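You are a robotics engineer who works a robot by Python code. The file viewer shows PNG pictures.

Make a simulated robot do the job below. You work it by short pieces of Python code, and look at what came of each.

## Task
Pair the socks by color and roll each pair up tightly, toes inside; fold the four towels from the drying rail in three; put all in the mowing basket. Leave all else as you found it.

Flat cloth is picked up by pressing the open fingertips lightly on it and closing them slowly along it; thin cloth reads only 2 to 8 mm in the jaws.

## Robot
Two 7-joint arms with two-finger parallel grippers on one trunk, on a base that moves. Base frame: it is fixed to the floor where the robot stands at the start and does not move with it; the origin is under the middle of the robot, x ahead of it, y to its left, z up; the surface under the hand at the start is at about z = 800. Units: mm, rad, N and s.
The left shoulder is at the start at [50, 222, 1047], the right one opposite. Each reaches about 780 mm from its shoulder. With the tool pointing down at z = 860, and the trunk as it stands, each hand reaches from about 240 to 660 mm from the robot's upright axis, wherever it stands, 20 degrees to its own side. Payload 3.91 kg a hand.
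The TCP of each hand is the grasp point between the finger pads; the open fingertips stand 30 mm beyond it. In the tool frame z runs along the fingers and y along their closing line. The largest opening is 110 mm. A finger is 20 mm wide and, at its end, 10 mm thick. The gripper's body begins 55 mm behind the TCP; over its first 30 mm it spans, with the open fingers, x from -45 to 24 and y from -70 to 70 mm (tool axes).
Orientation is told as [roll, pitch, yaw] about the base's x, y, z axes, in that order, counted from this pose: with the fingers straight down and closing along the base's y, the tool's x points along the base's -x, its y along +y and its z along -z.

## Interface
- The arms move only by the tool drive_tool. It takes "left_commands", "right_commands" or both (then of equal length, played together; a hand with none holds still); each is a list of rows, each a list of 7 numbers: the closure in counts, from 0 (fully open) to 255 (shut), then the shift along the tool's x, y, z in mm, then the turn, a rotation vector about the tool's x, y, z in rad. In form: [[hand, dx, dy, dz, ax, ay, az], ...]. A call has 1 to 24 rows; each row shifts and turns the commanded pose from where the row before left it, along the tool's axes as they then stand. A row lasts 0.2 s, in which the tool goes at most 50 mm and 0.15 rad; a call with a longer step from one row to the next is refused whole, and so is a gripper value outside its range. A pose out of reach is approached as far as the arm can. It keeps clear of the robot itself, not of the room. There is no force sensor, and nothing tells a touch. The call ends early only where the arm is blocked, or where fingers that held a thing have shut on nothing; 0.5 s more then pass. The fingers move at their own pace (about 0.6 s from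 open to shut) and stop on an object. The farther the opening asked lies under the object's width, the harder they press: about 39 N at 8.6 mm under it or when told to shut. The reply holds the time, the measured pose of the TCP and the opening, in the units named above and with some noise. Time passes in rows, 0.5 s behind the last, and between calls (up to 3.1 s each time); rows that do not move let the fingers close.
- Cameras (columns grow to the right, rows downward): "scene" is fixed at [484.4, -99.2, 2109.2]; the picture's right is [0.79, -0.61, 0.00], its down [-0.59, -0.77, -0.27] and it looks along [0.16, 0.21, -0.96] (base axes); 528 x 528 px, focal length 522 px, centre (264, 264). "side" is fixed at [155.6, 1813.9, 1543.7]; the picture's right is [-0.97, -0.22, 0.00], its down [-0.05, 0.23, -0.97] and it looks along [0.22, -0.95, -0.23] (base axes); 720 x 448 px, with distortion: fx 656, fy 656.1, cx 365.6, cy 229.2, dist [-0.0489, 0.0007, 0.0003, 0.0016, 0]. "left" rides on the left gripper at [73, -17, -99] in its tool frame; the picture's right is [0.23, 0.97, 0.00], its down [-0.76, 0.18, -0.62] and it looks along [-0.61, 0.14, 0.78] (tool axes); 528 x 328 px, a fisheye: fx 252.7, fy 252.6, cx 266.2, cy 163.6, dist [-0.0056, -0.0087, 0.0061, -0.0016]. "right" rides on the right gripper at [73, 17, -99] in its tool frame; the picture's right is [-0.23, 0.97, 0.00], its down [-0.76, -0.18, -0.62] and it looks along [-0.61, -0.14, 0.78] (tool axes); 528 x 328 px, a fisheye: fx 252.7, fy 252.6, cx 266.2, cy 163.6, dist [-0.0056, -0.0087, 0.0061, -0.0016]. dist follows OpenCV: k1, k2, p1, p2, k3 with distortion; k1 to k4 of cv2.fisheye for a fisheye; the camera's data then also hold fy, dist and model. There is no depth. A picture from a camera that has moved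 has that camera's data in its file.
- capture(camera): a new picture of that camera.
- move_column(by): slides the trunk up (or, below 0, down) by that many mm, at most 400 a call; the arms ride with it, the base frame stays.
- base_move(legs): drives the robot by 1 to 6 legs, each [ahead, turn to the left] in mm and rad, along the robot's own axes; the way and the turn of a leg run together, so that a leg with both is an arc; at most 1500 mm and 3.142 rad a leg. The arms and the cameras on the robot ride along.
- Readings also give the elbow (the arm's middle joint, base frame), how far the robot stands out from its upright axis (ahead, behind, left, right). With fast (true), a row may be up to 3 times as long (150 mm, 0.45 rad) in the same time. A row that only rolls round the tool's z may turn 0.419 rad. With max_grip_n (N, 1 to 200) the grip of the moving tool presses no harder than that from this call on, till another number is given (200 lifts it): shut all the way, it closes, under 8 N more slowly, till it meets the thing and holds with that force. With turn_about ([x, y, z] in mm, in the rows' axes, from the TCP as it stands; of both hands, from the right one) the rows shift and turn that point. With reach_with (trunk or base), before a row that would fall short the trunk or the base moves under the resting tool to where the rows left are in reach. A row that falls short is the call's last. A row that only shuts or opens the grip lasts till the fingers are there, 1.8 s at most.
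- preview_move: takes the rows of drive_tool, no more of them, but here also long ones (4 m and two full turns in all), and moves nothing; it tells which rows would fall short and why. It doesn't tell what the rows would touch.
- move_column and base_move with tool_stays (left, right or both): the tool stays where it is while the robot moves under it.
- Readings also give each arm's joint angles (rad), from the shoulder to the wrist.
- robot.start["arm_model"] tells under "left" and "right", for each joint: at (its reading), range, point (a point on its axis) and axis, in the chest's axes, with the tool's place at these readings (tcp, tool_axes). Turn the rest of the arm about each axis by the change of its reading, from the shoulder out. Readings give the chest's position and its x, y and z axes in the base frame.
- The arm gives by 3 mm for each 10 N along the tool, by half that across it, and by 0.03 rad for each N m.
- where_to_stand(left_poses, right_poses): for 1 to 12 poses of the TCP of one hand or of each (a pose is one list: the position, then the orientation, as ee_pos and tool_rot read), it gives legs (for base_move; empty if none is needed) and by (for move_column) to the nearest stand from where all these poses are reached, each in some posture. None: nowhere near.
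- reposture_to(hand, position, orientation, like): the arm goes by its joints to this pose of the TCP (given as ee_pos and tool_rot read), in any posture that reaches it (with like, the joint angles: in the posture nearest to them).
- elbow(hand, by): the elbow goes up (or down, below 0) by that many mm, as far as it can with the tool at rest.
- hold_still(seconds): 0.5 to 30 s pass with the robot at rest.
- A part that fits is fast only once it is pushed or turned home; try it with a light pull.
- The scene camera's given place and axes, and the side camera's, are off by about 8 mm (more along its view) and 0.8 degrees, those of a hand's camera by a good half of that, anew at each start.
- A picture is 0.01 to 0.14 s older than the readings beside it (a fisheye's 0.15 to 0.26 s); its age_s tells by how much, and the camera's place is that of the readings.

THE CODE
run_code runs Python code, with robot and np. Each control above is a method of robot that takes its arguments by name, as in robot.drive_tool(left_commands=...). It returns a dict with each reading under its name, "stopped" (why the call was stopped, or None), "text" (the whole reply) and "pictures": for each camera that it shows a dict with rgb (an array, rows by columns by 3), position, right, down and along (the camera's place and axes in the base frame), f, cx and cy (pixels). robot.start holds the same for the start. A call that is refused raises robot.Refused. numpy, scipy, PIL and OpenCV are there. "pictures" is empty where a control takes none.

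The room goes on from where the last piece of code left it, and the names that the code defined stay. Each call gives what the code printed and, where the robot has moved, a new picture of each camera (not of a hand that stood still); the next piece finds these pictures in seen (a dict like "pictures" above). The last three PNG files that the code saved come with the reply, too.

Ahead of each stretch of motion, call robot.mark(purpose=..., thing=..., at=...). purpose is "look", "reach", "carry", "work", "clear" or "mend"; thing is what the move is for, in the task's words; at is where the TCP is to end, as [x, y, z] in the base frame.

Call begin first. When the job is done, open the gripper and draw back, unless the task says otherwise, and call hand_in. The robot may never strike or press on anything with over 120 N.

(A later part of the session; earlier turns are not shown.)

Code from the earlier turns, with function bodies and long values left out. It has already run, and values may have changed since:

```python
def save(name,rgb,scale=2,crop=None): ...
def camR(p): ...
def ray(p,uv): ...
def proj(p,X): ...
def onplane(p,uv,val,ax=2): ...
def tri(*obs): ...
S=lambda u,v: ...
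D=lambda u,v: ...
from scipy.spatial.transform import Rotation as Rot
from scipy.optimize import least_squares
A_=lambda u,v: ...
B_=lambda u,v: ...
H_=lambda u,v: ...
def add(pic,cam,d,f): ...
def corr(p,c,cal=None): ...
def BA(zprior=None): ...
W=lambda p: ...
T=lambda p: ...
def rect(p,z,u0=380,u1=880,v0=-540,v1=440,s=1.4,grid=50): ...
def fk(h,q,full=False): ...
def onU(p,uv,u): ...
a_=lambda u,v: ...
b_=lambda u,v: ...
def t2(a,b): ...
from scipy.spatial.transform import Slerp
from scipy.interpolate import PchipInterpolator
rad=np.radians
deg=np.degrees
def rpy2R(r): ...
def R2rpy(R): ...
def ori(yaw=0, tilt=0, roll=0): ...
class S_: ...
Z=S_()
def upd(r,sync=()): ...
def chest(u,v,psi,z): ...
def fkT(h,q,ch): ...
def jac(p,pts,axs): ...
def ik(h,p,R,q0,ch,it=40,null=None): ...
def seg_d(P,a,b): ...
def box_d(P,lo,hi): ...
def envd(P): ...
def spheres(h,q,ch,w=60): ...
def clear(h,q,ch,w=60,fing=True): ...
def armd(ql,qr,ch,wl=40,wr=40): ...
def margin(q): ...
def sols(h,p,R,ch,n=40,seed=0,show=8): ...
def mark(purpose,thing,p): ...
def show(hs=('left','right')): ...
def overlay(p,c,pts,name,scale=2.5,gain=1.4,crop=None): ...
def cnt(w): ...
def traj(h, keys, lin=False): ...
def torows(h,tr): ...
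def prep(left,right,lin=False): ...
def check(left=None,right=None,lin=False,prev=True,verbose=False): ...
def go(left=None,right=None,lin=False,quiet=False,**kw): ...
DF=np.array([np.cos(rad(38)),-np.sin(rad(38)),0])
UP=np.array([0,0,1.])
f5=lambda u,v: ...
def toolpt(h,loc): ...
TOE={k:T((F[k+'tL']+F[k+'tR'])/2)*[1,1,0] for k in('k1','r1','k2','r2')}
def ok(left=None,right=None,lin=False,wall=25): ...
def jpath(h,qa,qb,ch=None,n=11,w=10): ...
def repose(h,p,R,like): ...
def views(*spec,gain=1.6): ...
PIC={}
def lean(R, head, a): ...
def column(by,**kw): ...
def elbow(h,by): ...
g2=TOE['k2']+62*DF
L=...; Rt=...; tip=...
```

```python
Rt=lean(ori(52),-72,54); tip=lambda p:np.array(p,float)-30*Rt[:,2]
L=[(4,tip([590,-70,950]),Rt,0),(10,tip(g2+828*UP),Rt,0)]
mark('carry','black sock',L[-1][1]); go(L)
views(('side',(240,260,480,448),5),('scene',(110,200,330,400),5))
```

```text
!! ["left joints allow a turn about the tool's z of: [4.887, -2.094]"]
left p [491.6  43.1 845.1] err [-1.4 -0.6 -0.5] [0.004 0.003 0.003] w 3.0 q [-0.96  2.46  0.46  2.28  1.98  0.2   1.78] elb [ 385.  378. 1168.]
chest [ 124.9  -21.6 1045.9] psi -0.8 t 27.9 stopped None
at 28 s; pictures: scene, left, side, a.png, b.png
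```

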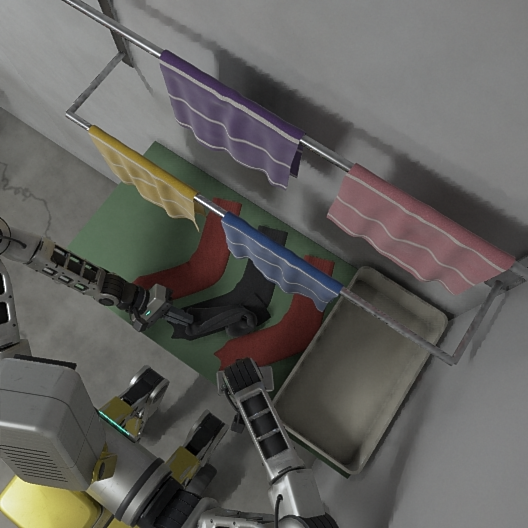

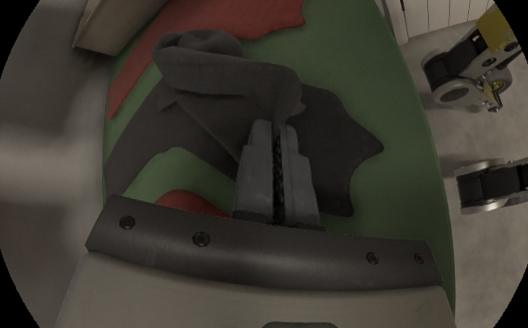

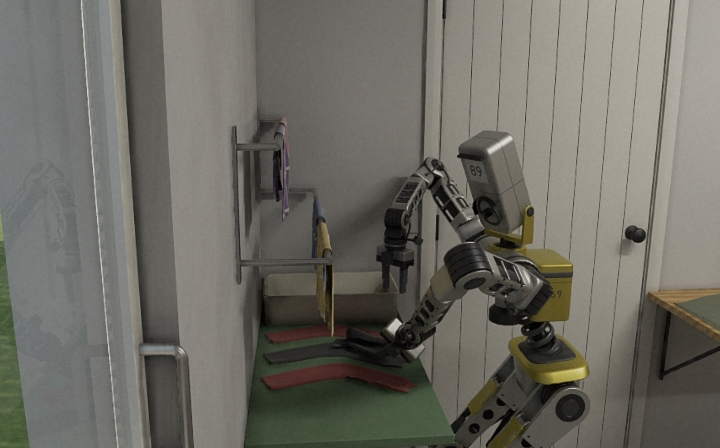

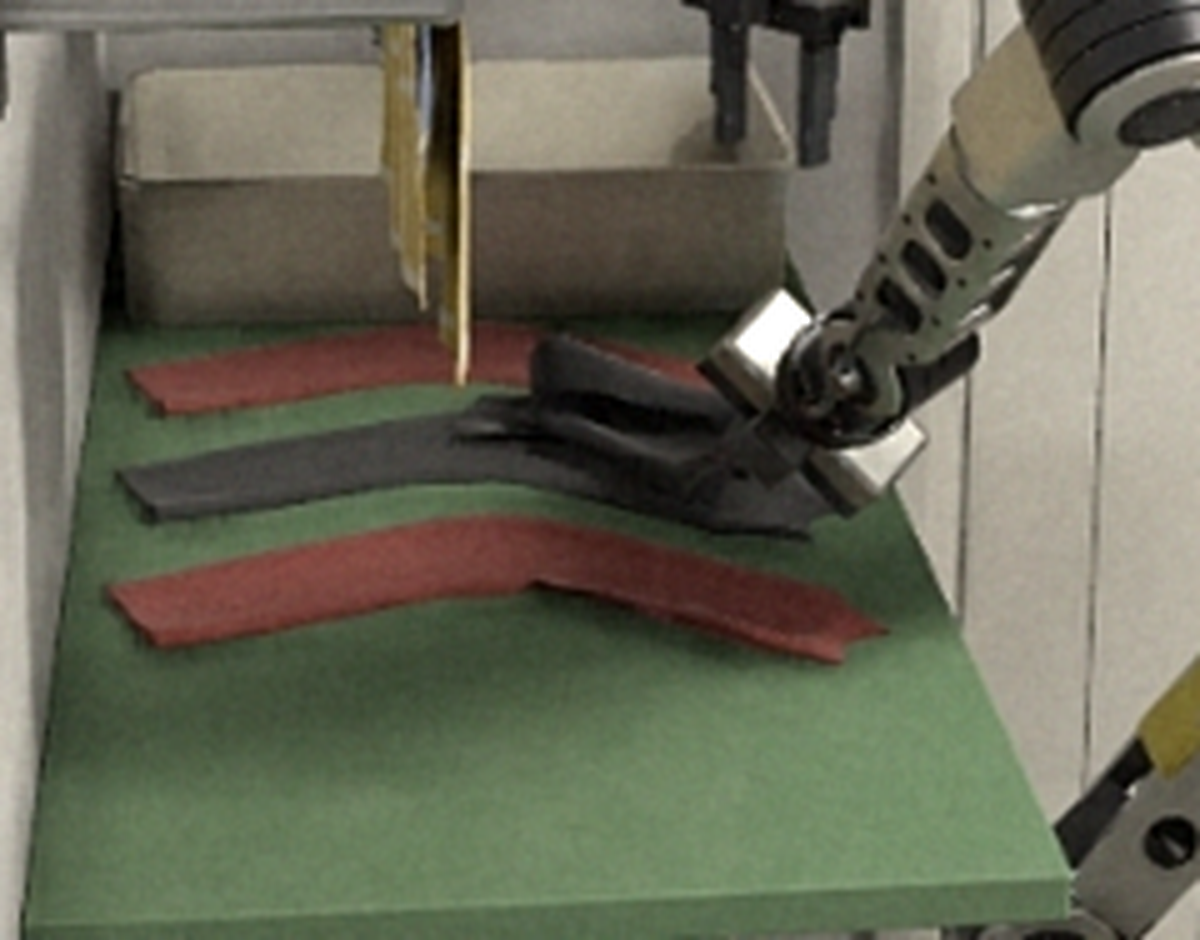

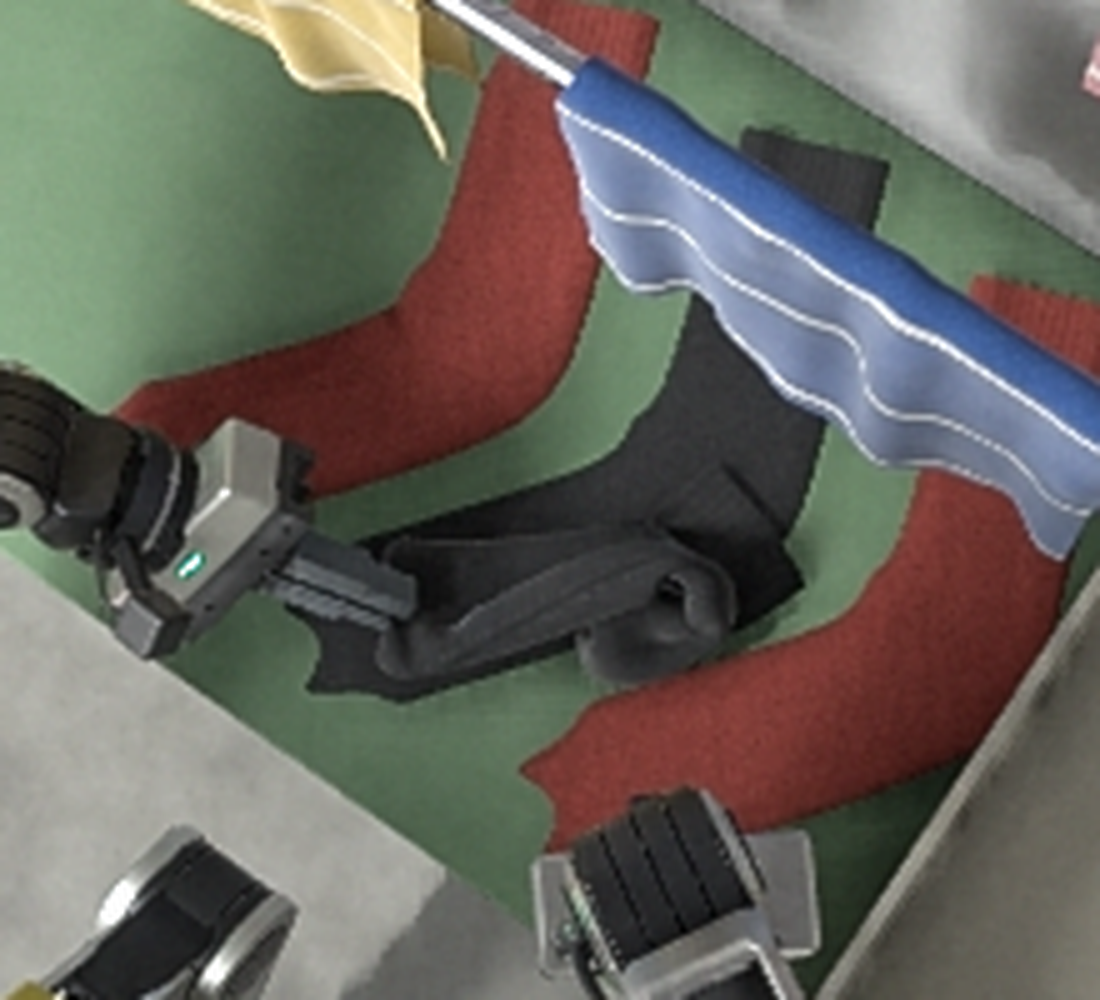

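```python
p1=tip(TOE['k2']+44*DF+828*UP)
L=[(2,p1,Rt,0),(4,p1+2*UP,Rt,26),(5,p1+2*UP,Rt,26),(7,p1-35*Rt[:,2]+15*UP,Rt,30),(13,[440,230,950],lean(ori(52),-72,40),40)]
ok(L); mark('clear','black sock',L[-1][1]); go(L)
views(('side',(290,310,450,410),7),('scene',(140,240,300,380),7),('right',(180,60,500,260),4))
```

```text
left n 13 step 33 mm 0.041 rad ikerr 0.1 marg 0.10 q [-0.48  1.37  0.78  2.31  2.03 -1.32  1.57] elb [ 174.  495. 1000.] {'table': (14, 5)}
arm-arm 194
every row is in reach
!! ["left joints allow a turn about the tool's z of: [4.712, -1.396]"]
left p [437.8 229.  950.1] err [-2.2 -1.   0.1] [-0.001  0.002  0.003] w 40.3 q [-0.44  1.36  0.75  2.32  2.02 -1.33  1.59] elb [174. 493. 995.]
chest [ 124.8  -21.5 1046.8] psi -0.8 t 31.2 stopped None
at 31 s; pictures: scene, left, side, a.png, b.png, c.png
```

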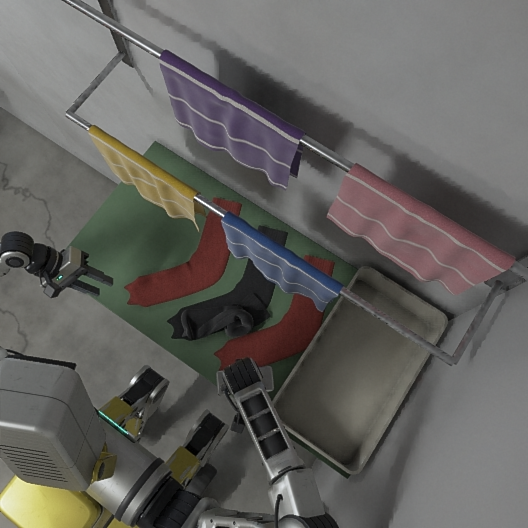

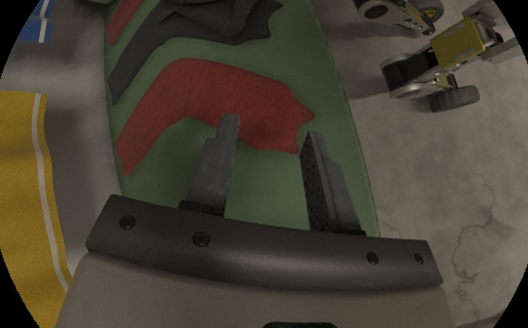

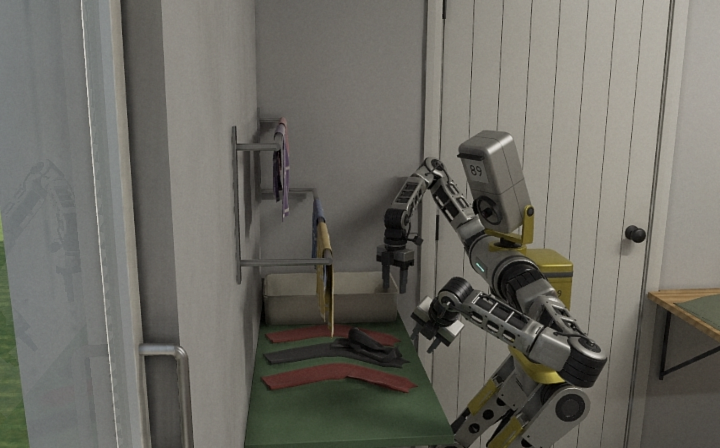

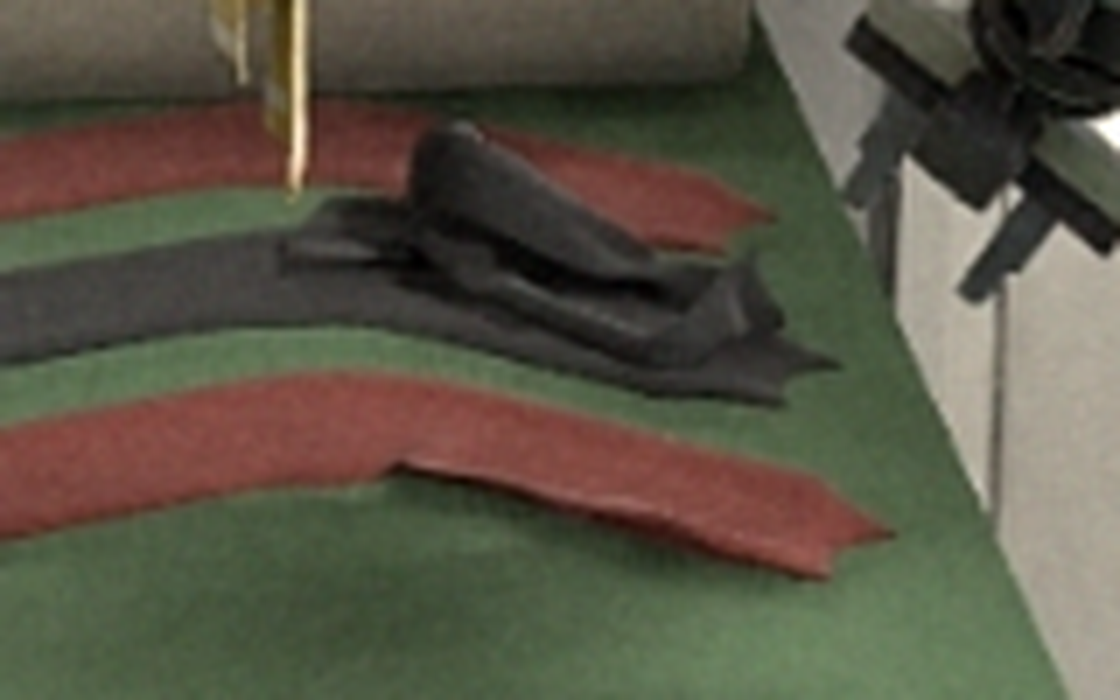

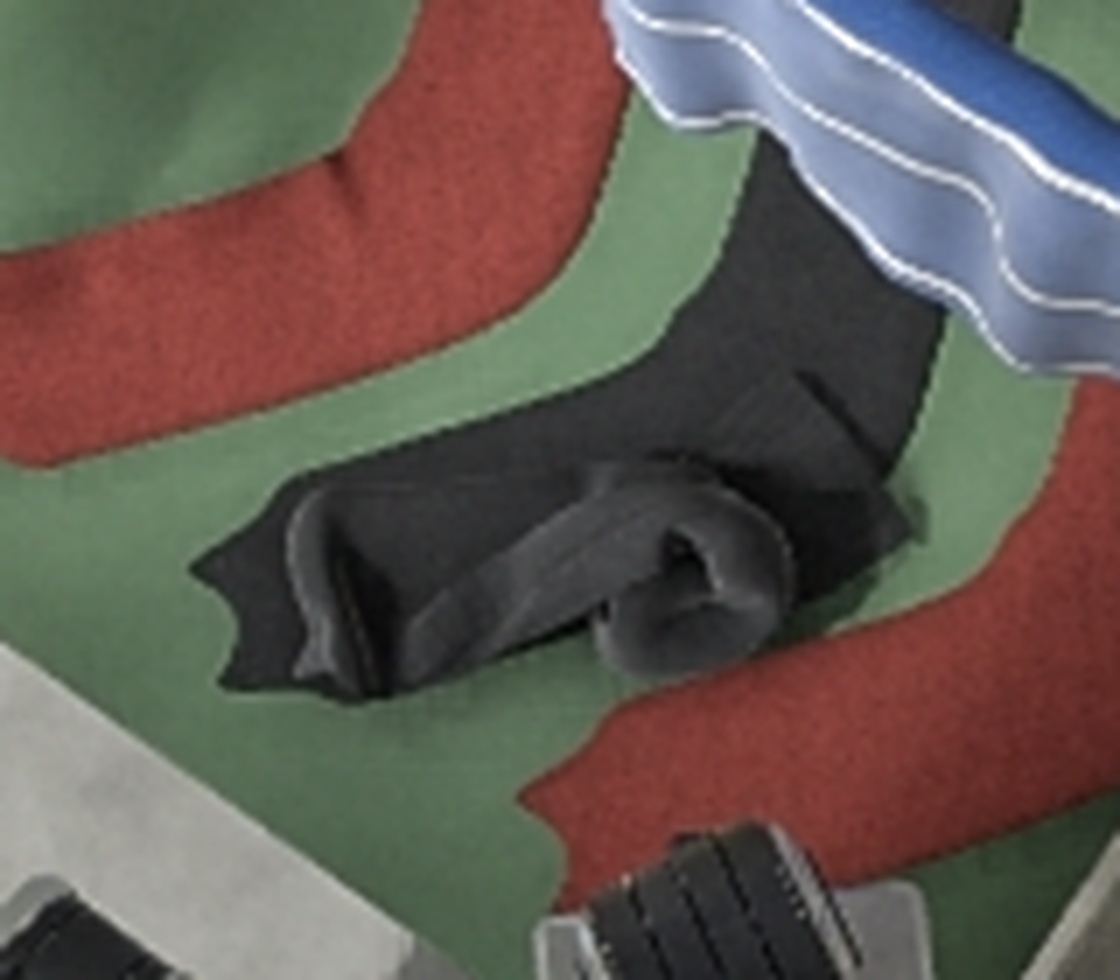

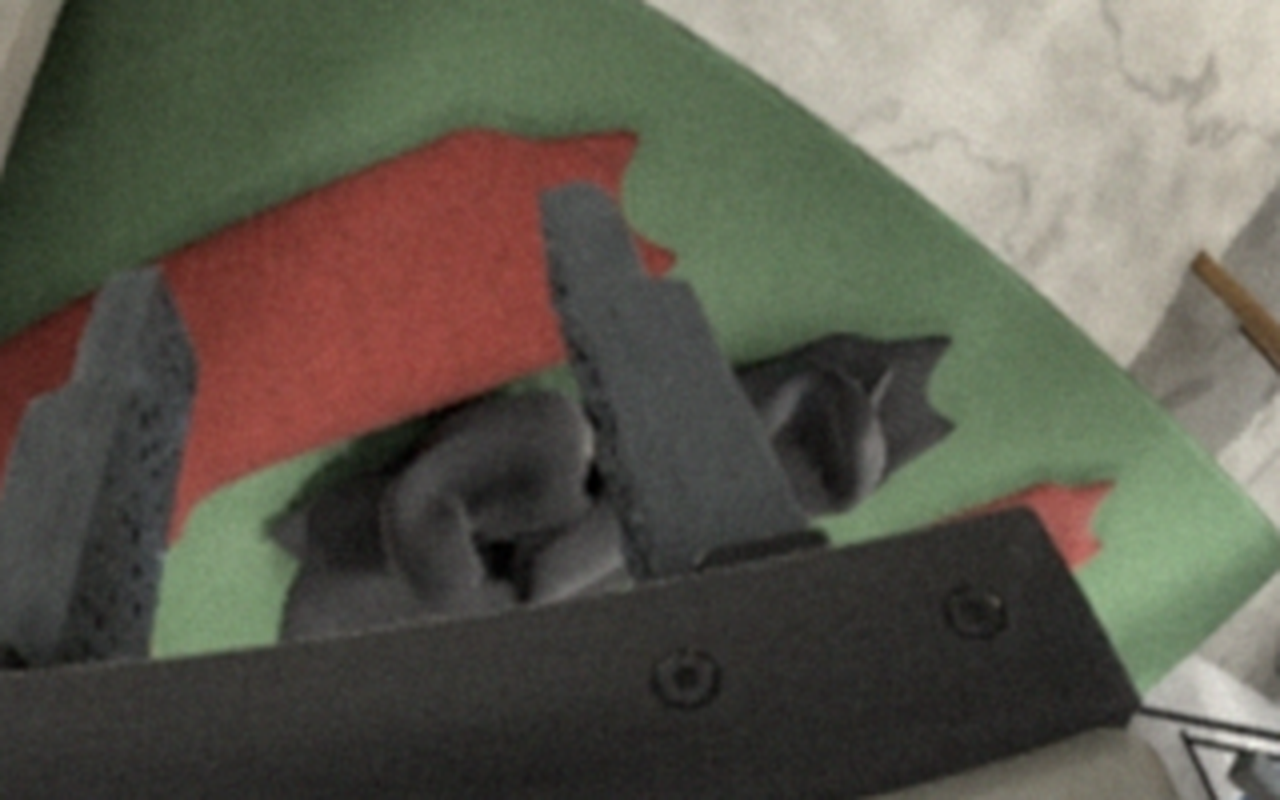

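```python
gb=TOE['k2']+46*DF+[-1,-2,0]
Rp=lean(ori(52),-38,3)
Rr=[(6,gb+885*UP,Rp,54),(8,gb+862*UP,Rp,54)]
ok(None,Rr); mark('reach','black socks',gb+862*UP); go(None,Rr)
views(('right',(110,20,430,240),4),('side',(290,310,450,410),7),gain=2)
```

```text
right n 8 step 63 mm 0.036 rad ikerr 0.1 marg 0.28 q [ 2.22 -0.12 -2.19  1.71 -0.92  0.95 -2.66] elb [ 413. -195. 1214.] {}
arm-arm 94
every row is in reach
Traceback (most recent call last):
  File "code33", line 5, in <module>
    ok(None,Rr); mark('reach','black socks',gb+862*UP); go(None,Rr)
                                                        ~~^^^^^^^^^
  File "code10", line 46, in go
    r=robot.drive_tool(**{h+'_commands':torows(h,trs[h][a:b]) for h in trs},**kw)
Refused: row 1 steps farther than a row can; nothing moved
at 31 s; pictures: scene, side
```

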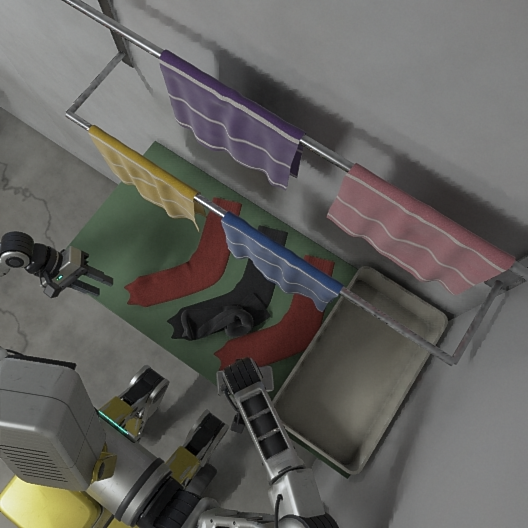

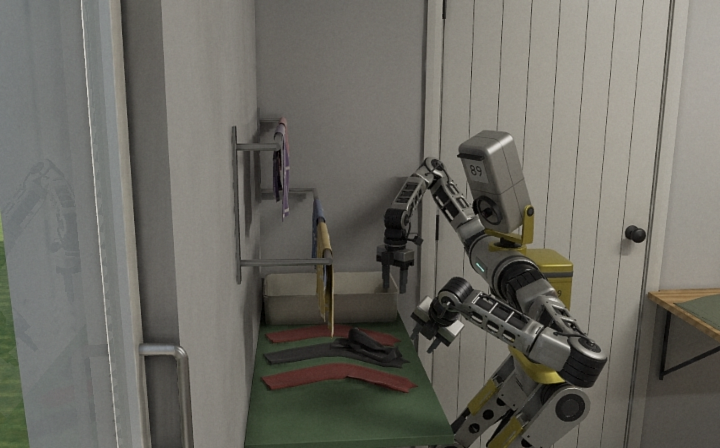

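```python
from scipy.interpolate import CubicHermiteSpline
def traj(h,keys,lin=False):
    ts=[0];ps=[Z.cp[h]];Rs=[Z.cR[h]];ws=[Z.gw[h]]
    for t,p,R,w in keys:
        ts.append(t);ps.append(ps[-1] if p is None else np.array(p,float));Rs.append(Rs[-1] if R is None else R);ws.append(ws[-1] if w is None else w)
    tt=np.arange(1,ts[-1]+1); ps=np.array(ps)
    if lin: P=np.array([np.interp(tt,ts,ps[:,i]) for i in range(3)]).T
    else:
        d=PchipInterpolator(ts,ps)(ts,1); d[0]=.6*(ps[1]-ps[0])/(ts[1]-ts[0]); d[-1]=.5*(ps[-1]-ps[-2])/(ts[-1]-ts[-2])
        P=CubicHermiteSpline(ts,ps,d)(tt)
    RR=Slerp(ts,Rot.from_matrix(np.array(Rs)))(tt).as_matrix()
    return list(zip(P,RR,np.interp(tt,ts,ws)))
Rr=[(7,gb+885*UP,Rp,54),(9,gb+862*UP,Rp,54)]
ok(None,Rr); mark('reach','black socks',gb+862*UP); go(None,Rr)
views(('right',(110,20,430,240),4),('side',(290,310,450,410),7),gain=2)
```

```text
right n 9 step 44 mm 0.031 rad ikerr 0.1 marg 0.24 q [ 2.22 -0.12 -2.19  1.71 -0.92  0.95 -2.66] elb [ 414. -195. 1214.] {}
arm-arm 94
every row is in reach
!! ["right joints allow a turn about the tool's z of: [2.618, -0.524]"]
right p [485.6  29.2 860.9] err [-1.3  0.7 -1.1] [0.008 0.007 0.002] w 55.1 q [ 2.1  -0.05 -2.08  1.71 -1.08  1.06 -2.57] elb [ 433. -216. 1188.]
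chest [ 124.7  -21.5 1047.3] psi -0.8 t 33.4 stopped None
at 33 s; pictures: scene, right, side, a.png, b.png
```

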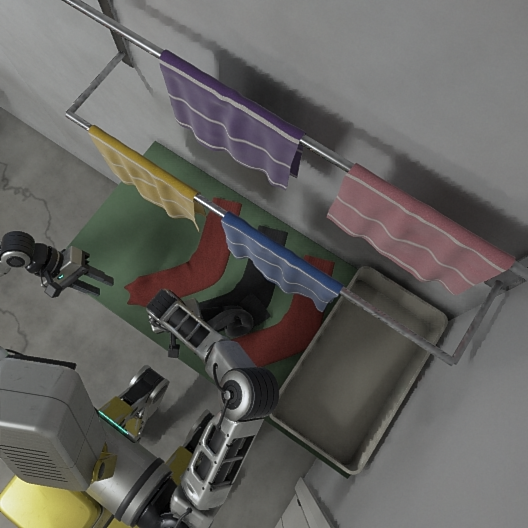

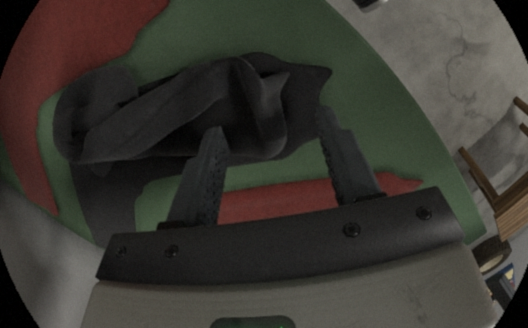

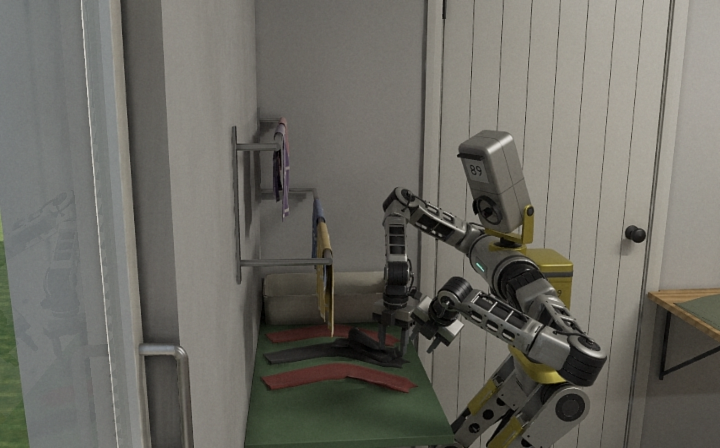

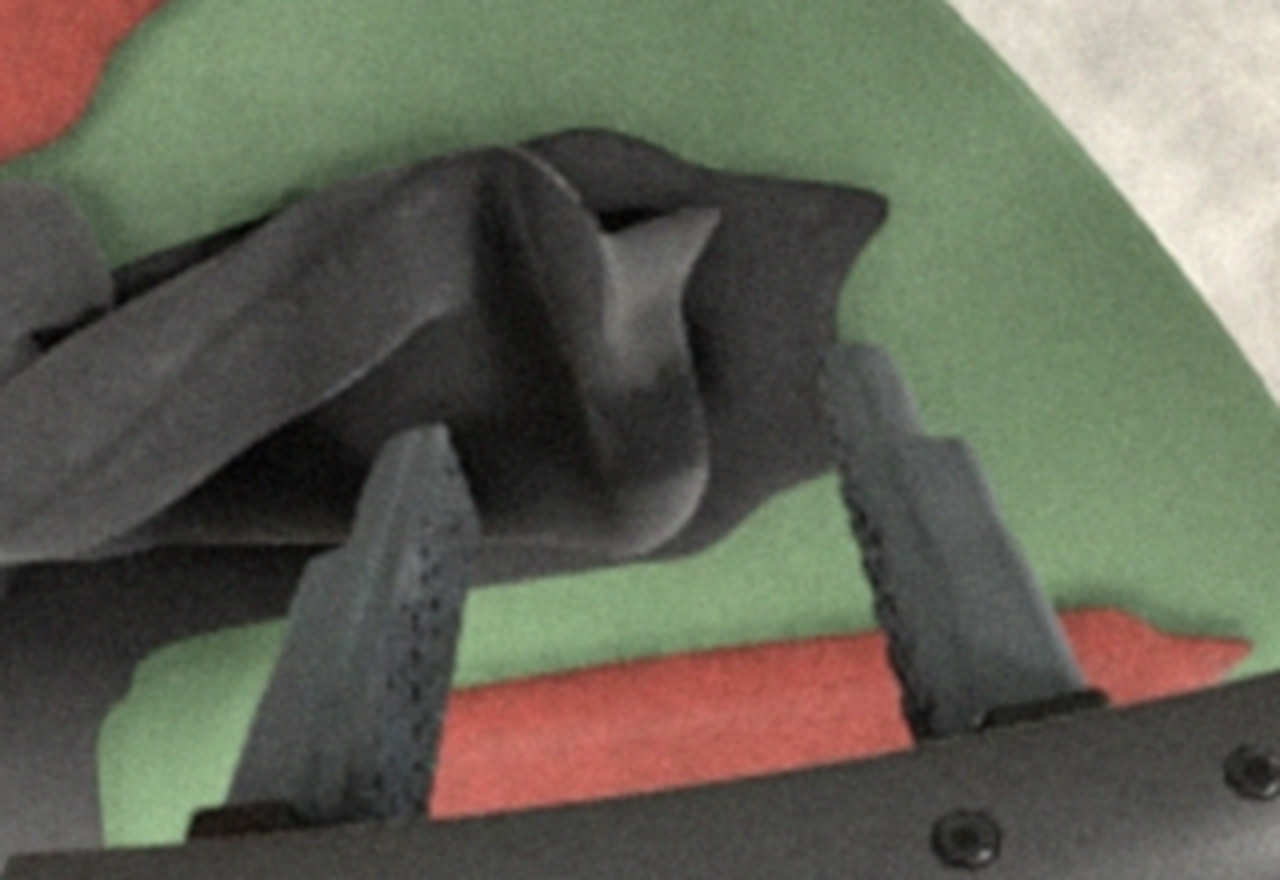

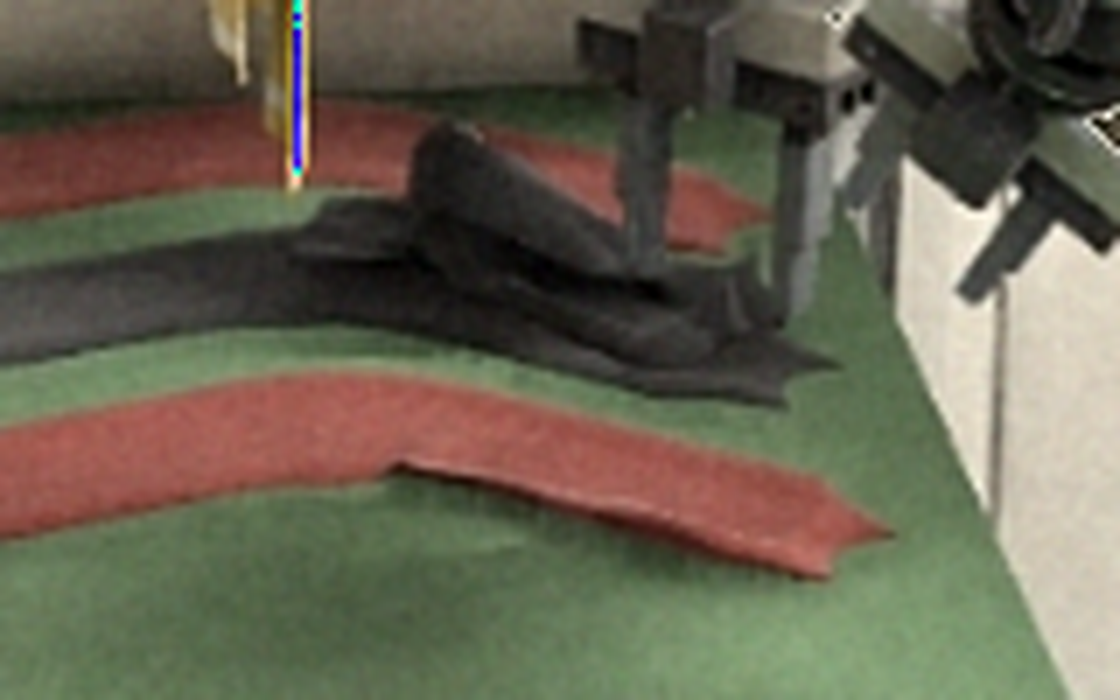

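```python
def views(*spec,gain=1.6):
    for i,(c,crop,s) in enumerate(spec):
        p=robot.capture(camera=c)['pictures'][c]; PIC[c]=p
        save('abc'[i]+'.png',np.clip(255*(p['rgb']/255.*gain)**.85,0,255).astype(np.uint8),s,crop)
g=gb+2*DF
mark('reach','black socks',g+831*UP)
go(None,[(3,g+831.5*UP,Rp,54)])
go(None,[(7,None,lean(ori(52),-38,1),0),(8,None,None,0)],lin=True)
views(('right',(110,20,430,240),4),('side',(290,310,450,410),7),gain=1.7)
```

```text
!! ["right joints allow a turn about the tool's z of: [2.269, -0.524]"]
right p [486.7  27.6 833.1] err [-1.8  0.4  1.6] [0.01  0.006 0.002] w 55.1 q [ 2.06 -0.08 -2.14  1.71 -1.12  0.99 -2.56] elb [ 438. -209. 1177.]
chest [ 124.3  -21.6 1047. ] psi -0.8 t 34.3 stopped None
!! ["right joints allow a turn about the tool's z of: [2.443, -0.524]"]
right p [488.7  27.7 833.7] err [0.2 0.5 2.2] [-0.002 -0.003  0.   ] w 5.3 q [ 2.05 -0.06 -2.13  1.7  -1.1   1.   -2.58] elb [ 440. -212. 1173.]
chest [ 124.5  -21.6 1046.9] psi -0.8 t 36.2 stopped None
at 36 s; pictures: scene, right, side, a.png, b.png
```

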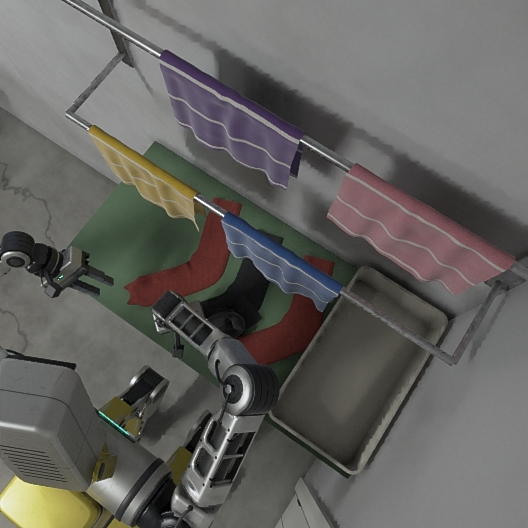

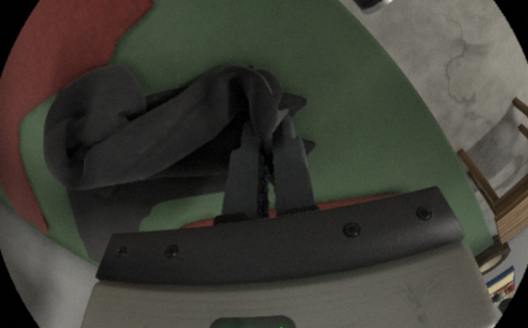

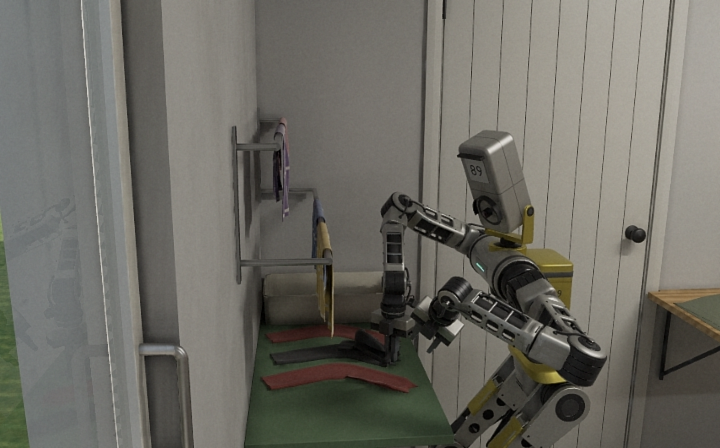

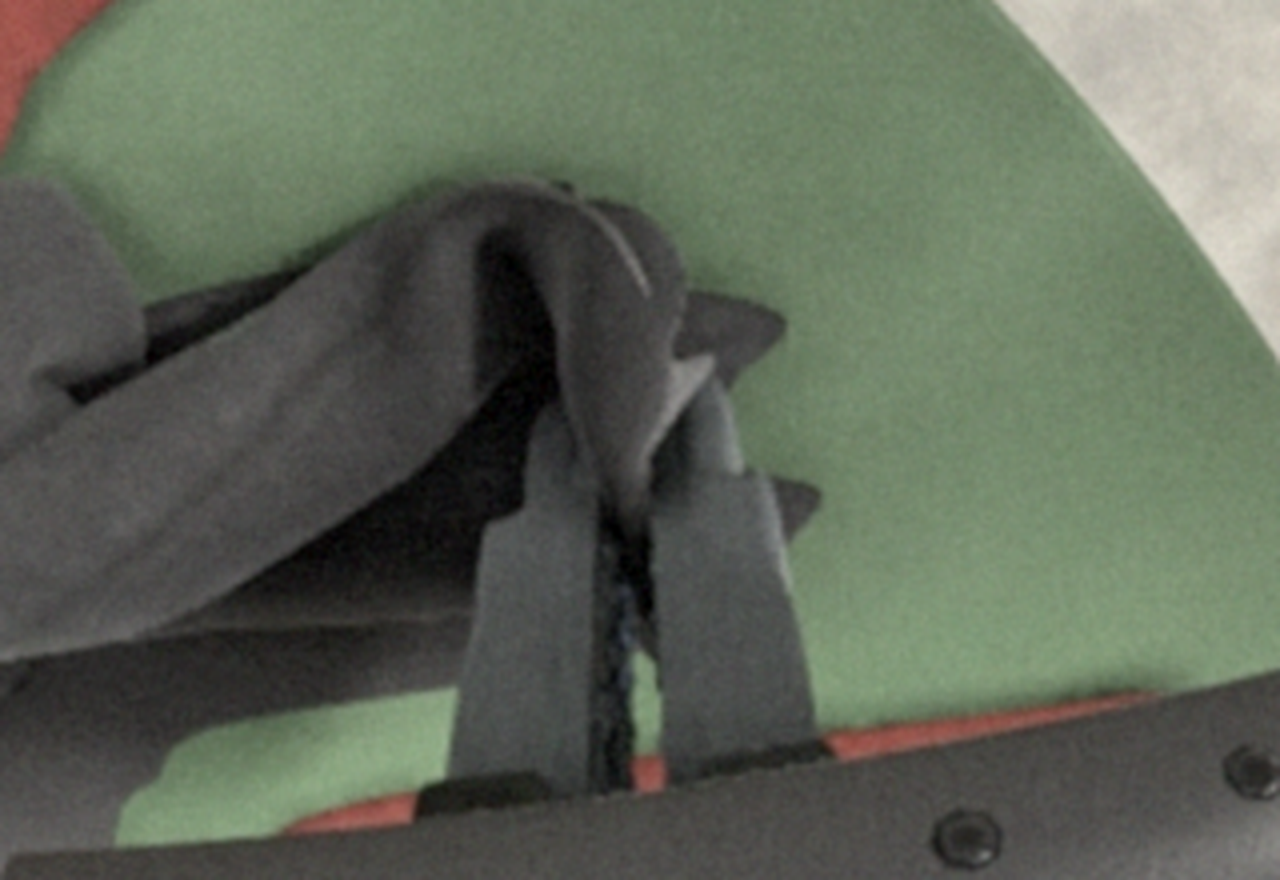

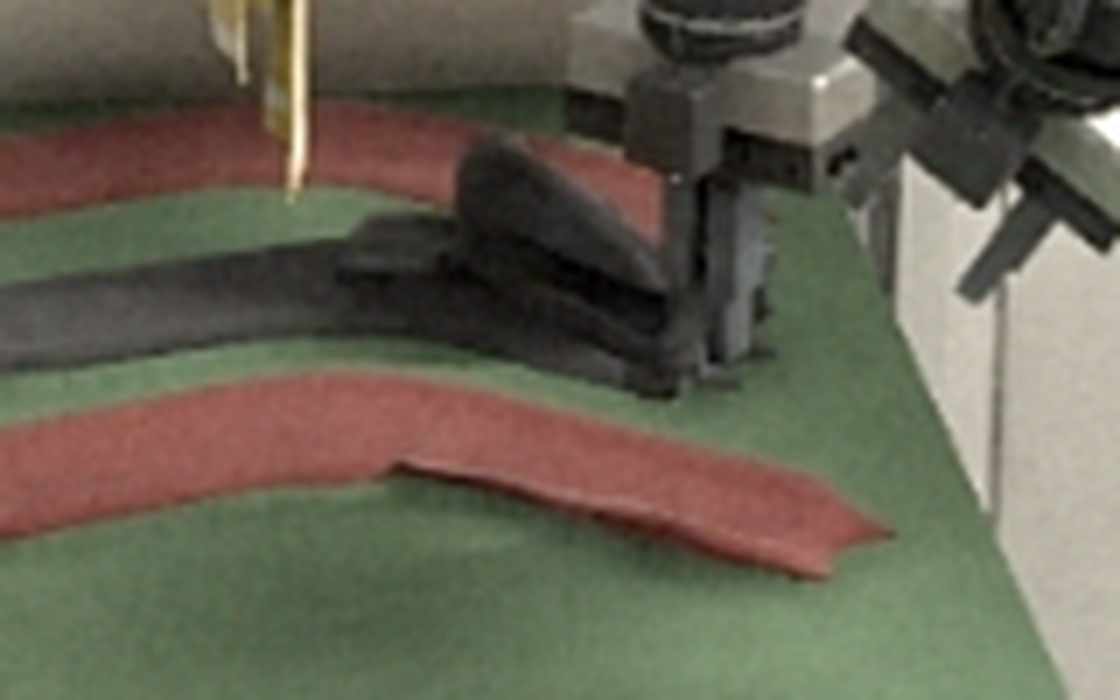

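```python
def spindle_q(h,p,elev,q0,ch):
    # q1..q4 with a straight wrist: TCP at p, tool axis raised by elev degrees
    def f(x):
        pp,R,_,_=fkT(h,np.r_[x,0,0,0],ch); return np.r_[(pp-p)/100,R[2,2]-np.sin(rad(elev))]
    s=least_squares(f,q0,xtol=1e-12,ftol=1e-12); return s.x,np.linalg.norm(s.fun)
for p in([510,-10,1110],[520,20,1110],[540,40,1110]):
  for el in(-10,0,15,30):
    x,e=spindle_q('left',np.array(p,float),el,[1.5,.8,-1.5,2.],Z.chest); q=np.r_[x,0,0,0]; pp,R,pts,_=fkT('left',q,Z.chest)
    print(p,el,x.round(2),round(e,4),'head',round(deg(np.arctan2(R[1,2],R[0,2]))),'elb',pts[3].round(),'x',R[:,0].round(2),'y',R[:,1].round(2))
check(None,[(2,[490,25,865],ori(52),0),(8,[520,0,1040],ori(20),0),(14,[520,5,1165],ori(-25),0),(20,[520,5,1165],ori(-70),0)],verbose=False)
```

```text
[510, -10, 1110] -10 [ 2.4   0.91 -2.11  2.27] 0.0 head -69 elb [ 321.  423. 1184.] x [0.86 0.25 0.44] y [-0.36 -0.31  0.88]
[510, -10, 1110] 0 [ 1.93  1.01 -1.72  2.27] 0.0 head -72 elb [ 346.  439. 1105.] x [0.92 0.3  0.24] y [-0.23 -0.07  0.97]
[510, -10, 1110] 15 [ 1.2   0.94 -1.1   2.27] 0.0 head -74 elb [361. 428. 987.] x [ 0.96  0.27 -0.06] y [-0.02  0.26  0.96]
[510, -10, 1110] 30 [ 0.72  0.69 -0.74  2.27] 0.0 head -70 elb [349. 376. 878.] x [ 0.93  0.13 -0.34] y [0.21 0.57 0.8 ]
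[520, 20, 1110] -10 [ 2.51  0.98 -2.23  2.29] 0.0 head -64 elb [ 297.  437. 1184.] x [0.84 0.32 0.45] y [-0.34 -0.34  0.88]
[520, 20, 1110] 0 [ 1.99  1.1  -1.79  2.29] 0.0 head -68 elb [ 321.  455. 1105.] x [0.9  0.37 0.25] y [-0.23 -0.09  0.97]
[520, 20, 1110] 15 [ 1.14  1.03 -1.04  2.29] 0.0 head -69 elb [337. 445. 987.] x [ 0.94  0.34 -0.05] y [-0.04  0.26  0.96]
[520, 20, 1110] 30 [ 0.65  0.75 -0.65  2.29] 0.0 head -66 elb [330. 392. 878.] x [ 0.92  0.21 -0.33] y [0.16 0.58 0.8 ]
[540, 40, 1110] -10 [ 2.55  1.   -2.3   2.26] 0.0 head -60 elb [ 289.  440. 1184.] x [0.81 0.38 0.44] y [-0.31 -0.36  0.88]
[540, 40, 1110] 0 [ 2.03  1.14 -1.83  2.26] 0.0 head -64 elb [ 311.  460. 1105.] x [0.87 0.43 0.24] y [-0.22 -0.11  0.97]
[540, 40, 1110] 15 [ 1.12  1.07 -1.    2.26] 0.0 head -65 elb [328. 451. 987.] x [ 0.91  0.41 -0.06] y [-0.05  0.26  0.96]
[540, 40, 1110] 30 [ 0.63  0.77 -0.59  2.26] 0.0 head -61 elb [323. 398. 878.] x [ 0.9   0.27 -0.34] y [0.12 0.59 0.8 ]
right n 20 step 34 mm 0.131 rad ikerr 0.0 marg 0.27 q [ 2.64 -0.11 -2.22  1.04 -0.34  1.7  -1.09] elb [ 324. -199. 1299.] {'table': (16, 1)}
arm-arm 99
every row is in reach
at 36 s; pictures: scene, side
```

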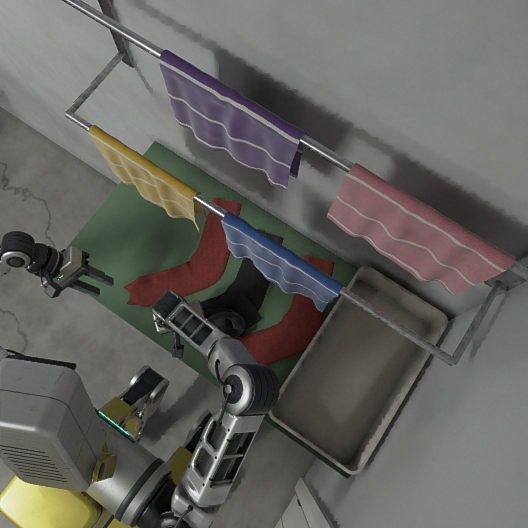

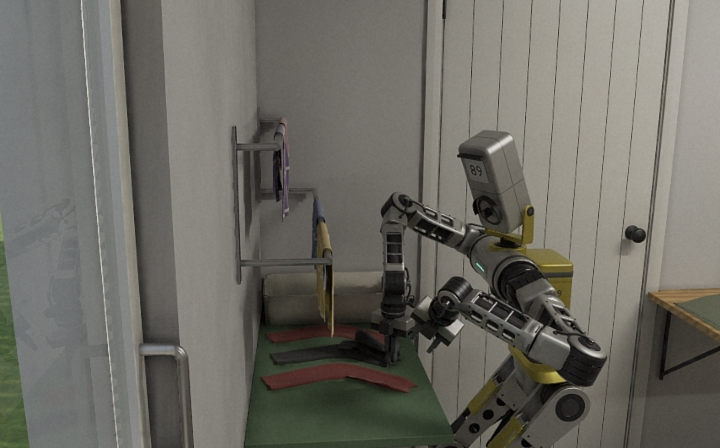

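```python
Rr=[(2,[492,24,862],ori(52),0),(8,[535,-20,1030],ori(25),0),(14,[545,-70,1165],ori(-22),0),(20,[540,-110,1185],ori(-72),0)]
ok(None,Rr); mark('work','black socks',[540,-110,1185]); go(None,Rr)
views(('side',(280,170,480,400),5),('scene',(140,200,380,420),4.5),gain=1.6)
```

```text
right n 20 step 34 mm 0.145 rad ikerr 0.0 marg 0.25 q [ 2.69  0.14 -2.31  1.16 -0.43  1.74 -1.23] elb [ 312. -274. 1308.] {'table': (14, 1)}
arm-arm 100
every row is in reach
!! ["right joints allow a turn about the tool's z of: [4.363, -2.094]"]
right p [ 541.4 -110.3 1183.9] err [ 1.4 -0.3 -1.1] [0.008 0.005 0.001] w 5.3 q [ 2.62  0.2  -2.18  1.16 -0.53  1.78 -1.16] elb [ 327. -288. 1298.]
chest [ 124.6  -21.4 1046.8] psi -0.8 t 40.6 stopped None
at 42 s; pictures: scene, right, side, a.png, b.png
```

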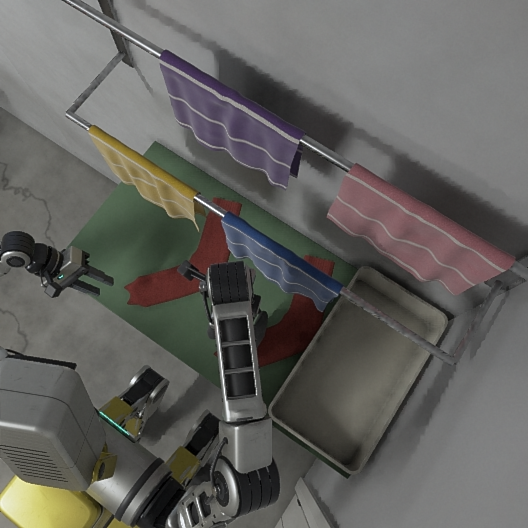

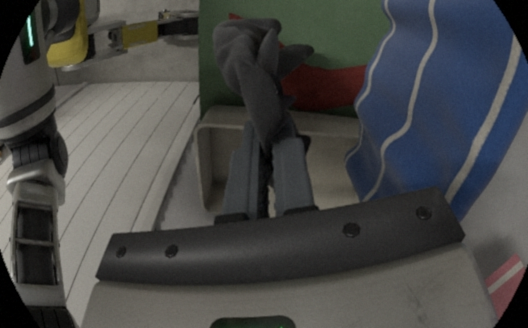

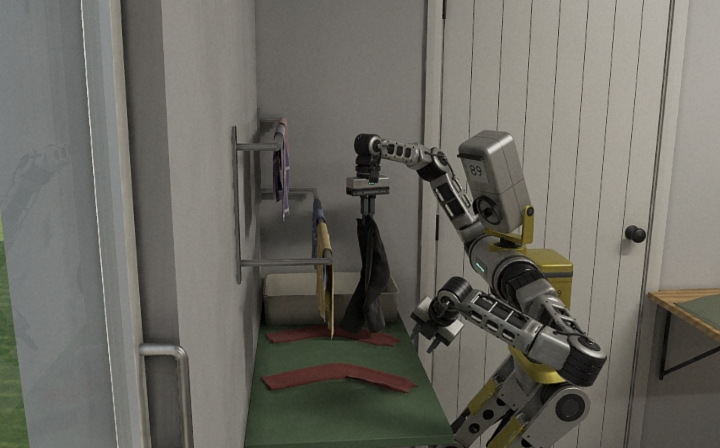

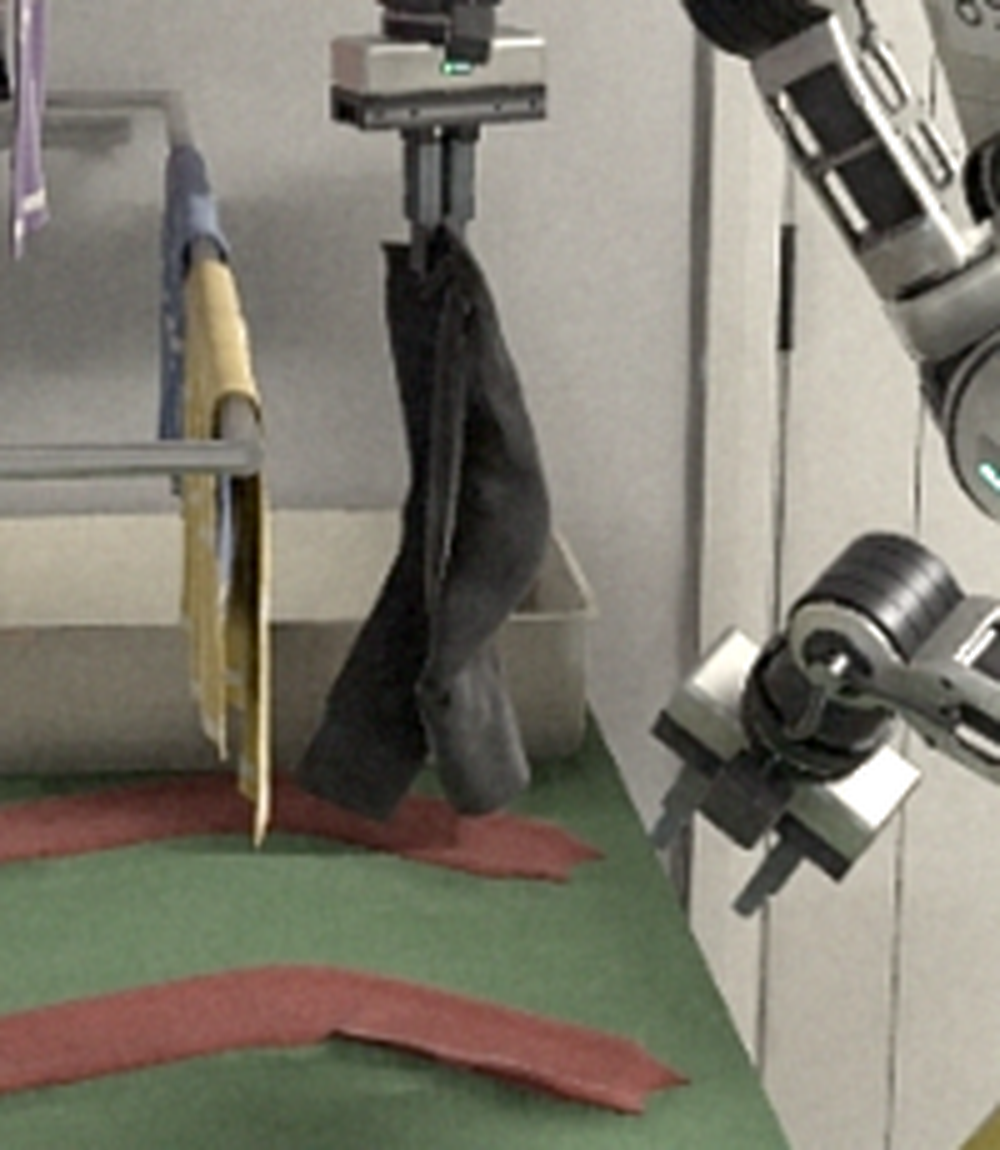

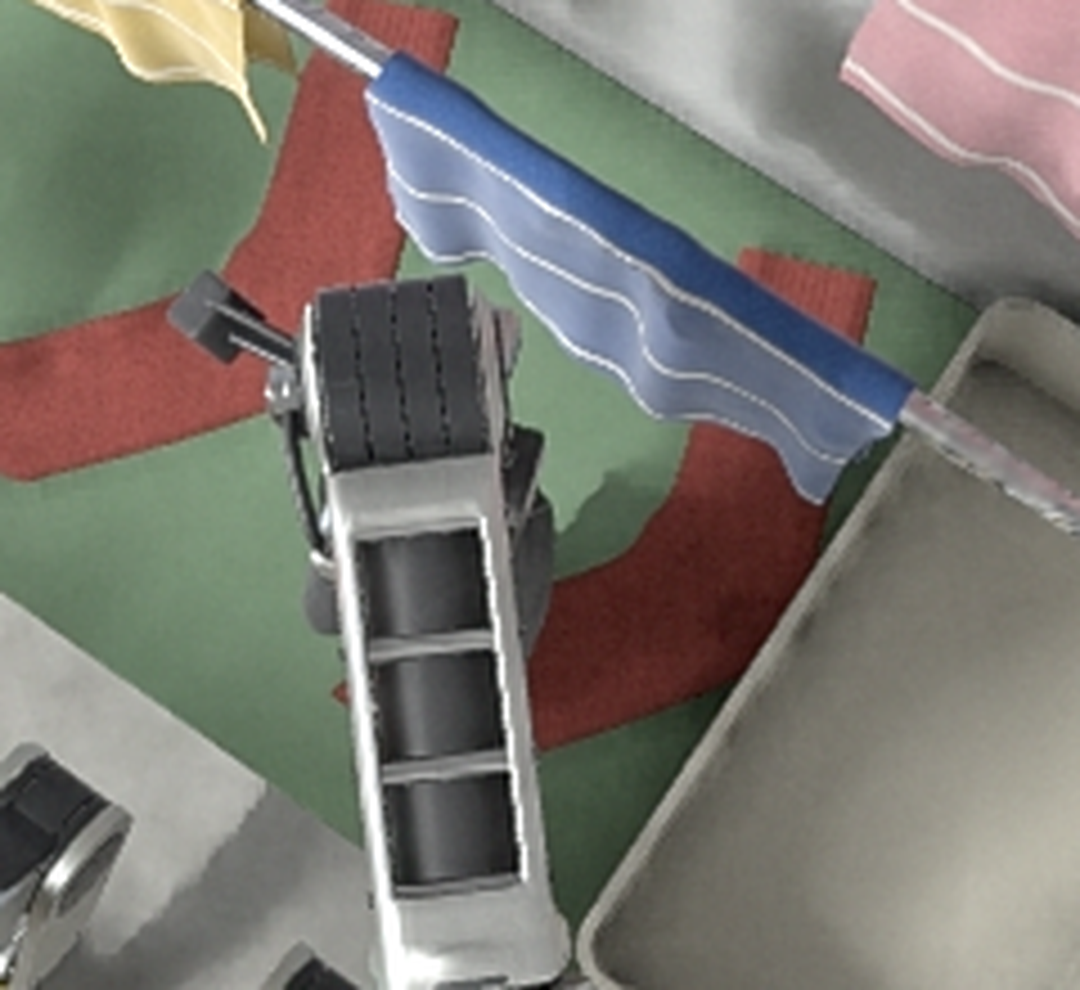

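```python
PS=np.array([510,0,1115.])
x,e=spindle_q('left',PS,0,[1.9,1.,-1.7,2.27],Z.chest)
qs_=np.r_[x,2.6,0,2.68]; p,R,pts,_=fkT('left',qs_,Z.chest); print(qs_.round(2),p.round(),R.round(2))
jpath('left',Z.q['left'],qs_,w=40)
print(min(armd(Z.q['left']+(qs_-Z.q['left'])*t,Z.q['right'],Z.chest) for t in np.linspace(0,1,11)))
mark('reach','black socks',p)
try: repose('left',p,R,qs_)
except robot.Refused as ex: print(ex)
views(('side',(280,170,520,400),5),('left',None,2.5),gain=1.6)
```

```text
[ 1.98  1.04 -1.75  2.29  2.6   0.    2.68] [ 510.    0. 1115.] [[ 0.28 -0.9   0.33]
 [ 0.1  -0.31 -0.94]
 [ 0.96  0.3   0.  ]]
0.0 [438. 229. 950.] z [ 0.2  -0.61 -0.77] y [-0.73  0.43 -0.53] elb [174. 494. 996.] table 111
0.1 [450. 198. 968.] z [ 0.23 -0.74 -0.63] y [-0.77  0.26 -0.58] elb [186. 491. 982.] table 130
0.2 [460. 167. 991.] z [ 0.23 -0.84 -0.49] y [-0.81  0.11 -0.58] elb [204. 488. 972.] yellow 146
0.3 [ 467.  136. 1016.] z [ 0.22 -0.91 -0.35] y [-0.85 -0.01 -0.52] elb [226. 483. 966.] yellow 137
0.4 [ 471.  107. 1041.] z [ 0.19 -0.96 -0.22] y [-0.9  -0.08 -0.44] elb [250. 478. 967.] yellow 132
0.5 [ 474.   80. 1065.] z [ 0.17 -0.98 -0.12] y [-0.94 -0.12 -0.32] elb [275. 473. 975.] yellow 128
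0.6 [ 475.   54. 1085.] z [ 0.15 -0.99 -0.04] y [-0.97 -0.14 -0.2 ] elb [298. 467. 991.] yellow 128
0.7 [ 477.   31. 1099.] z [ 0.15 -0.99  0.  ] y [-0.99 -0.15 -0.06] elb [ 318.  461. 1013.] yellow 128
0.8 [ 483.   13. 1108.] z [ 0.18 -0.98  0.02] y [-0.98 -0.17  0.07] elb [ 331.  456. 1042.] yellow 126
0.9 [ 493.    1. 1113.] z [ 0.23 -0.97  0.01] y [-0.95 -0.23  0.19] elb [ 338.  450. 1074.] yellow 120
1.0 [ 510.    0. 1115.] z [ 0.33 -0.94  0.  ] y [-0.9  -0.31  0.3 ] elb [ 335.  445. 1110.] yellow 112
80.27666306314462
miss [0.3 0.2 0.3] [ 0.001 -0.001 -0.001] []
left p [ 510.4    0.2 1115.4] err [0. 0. 0.] [0. 0. 0.] w 40.3 q [ 1.98  1.04 -1.75  2.28  2.58 -0.01  2.7 ] elb [ 335.  445. 1109.]
chest [ 124.7  -21.5 1045.2] psi -0.8 t 47.4 stopped None
at 47 s; pictures: scene, left, side, a.png, b.png
```

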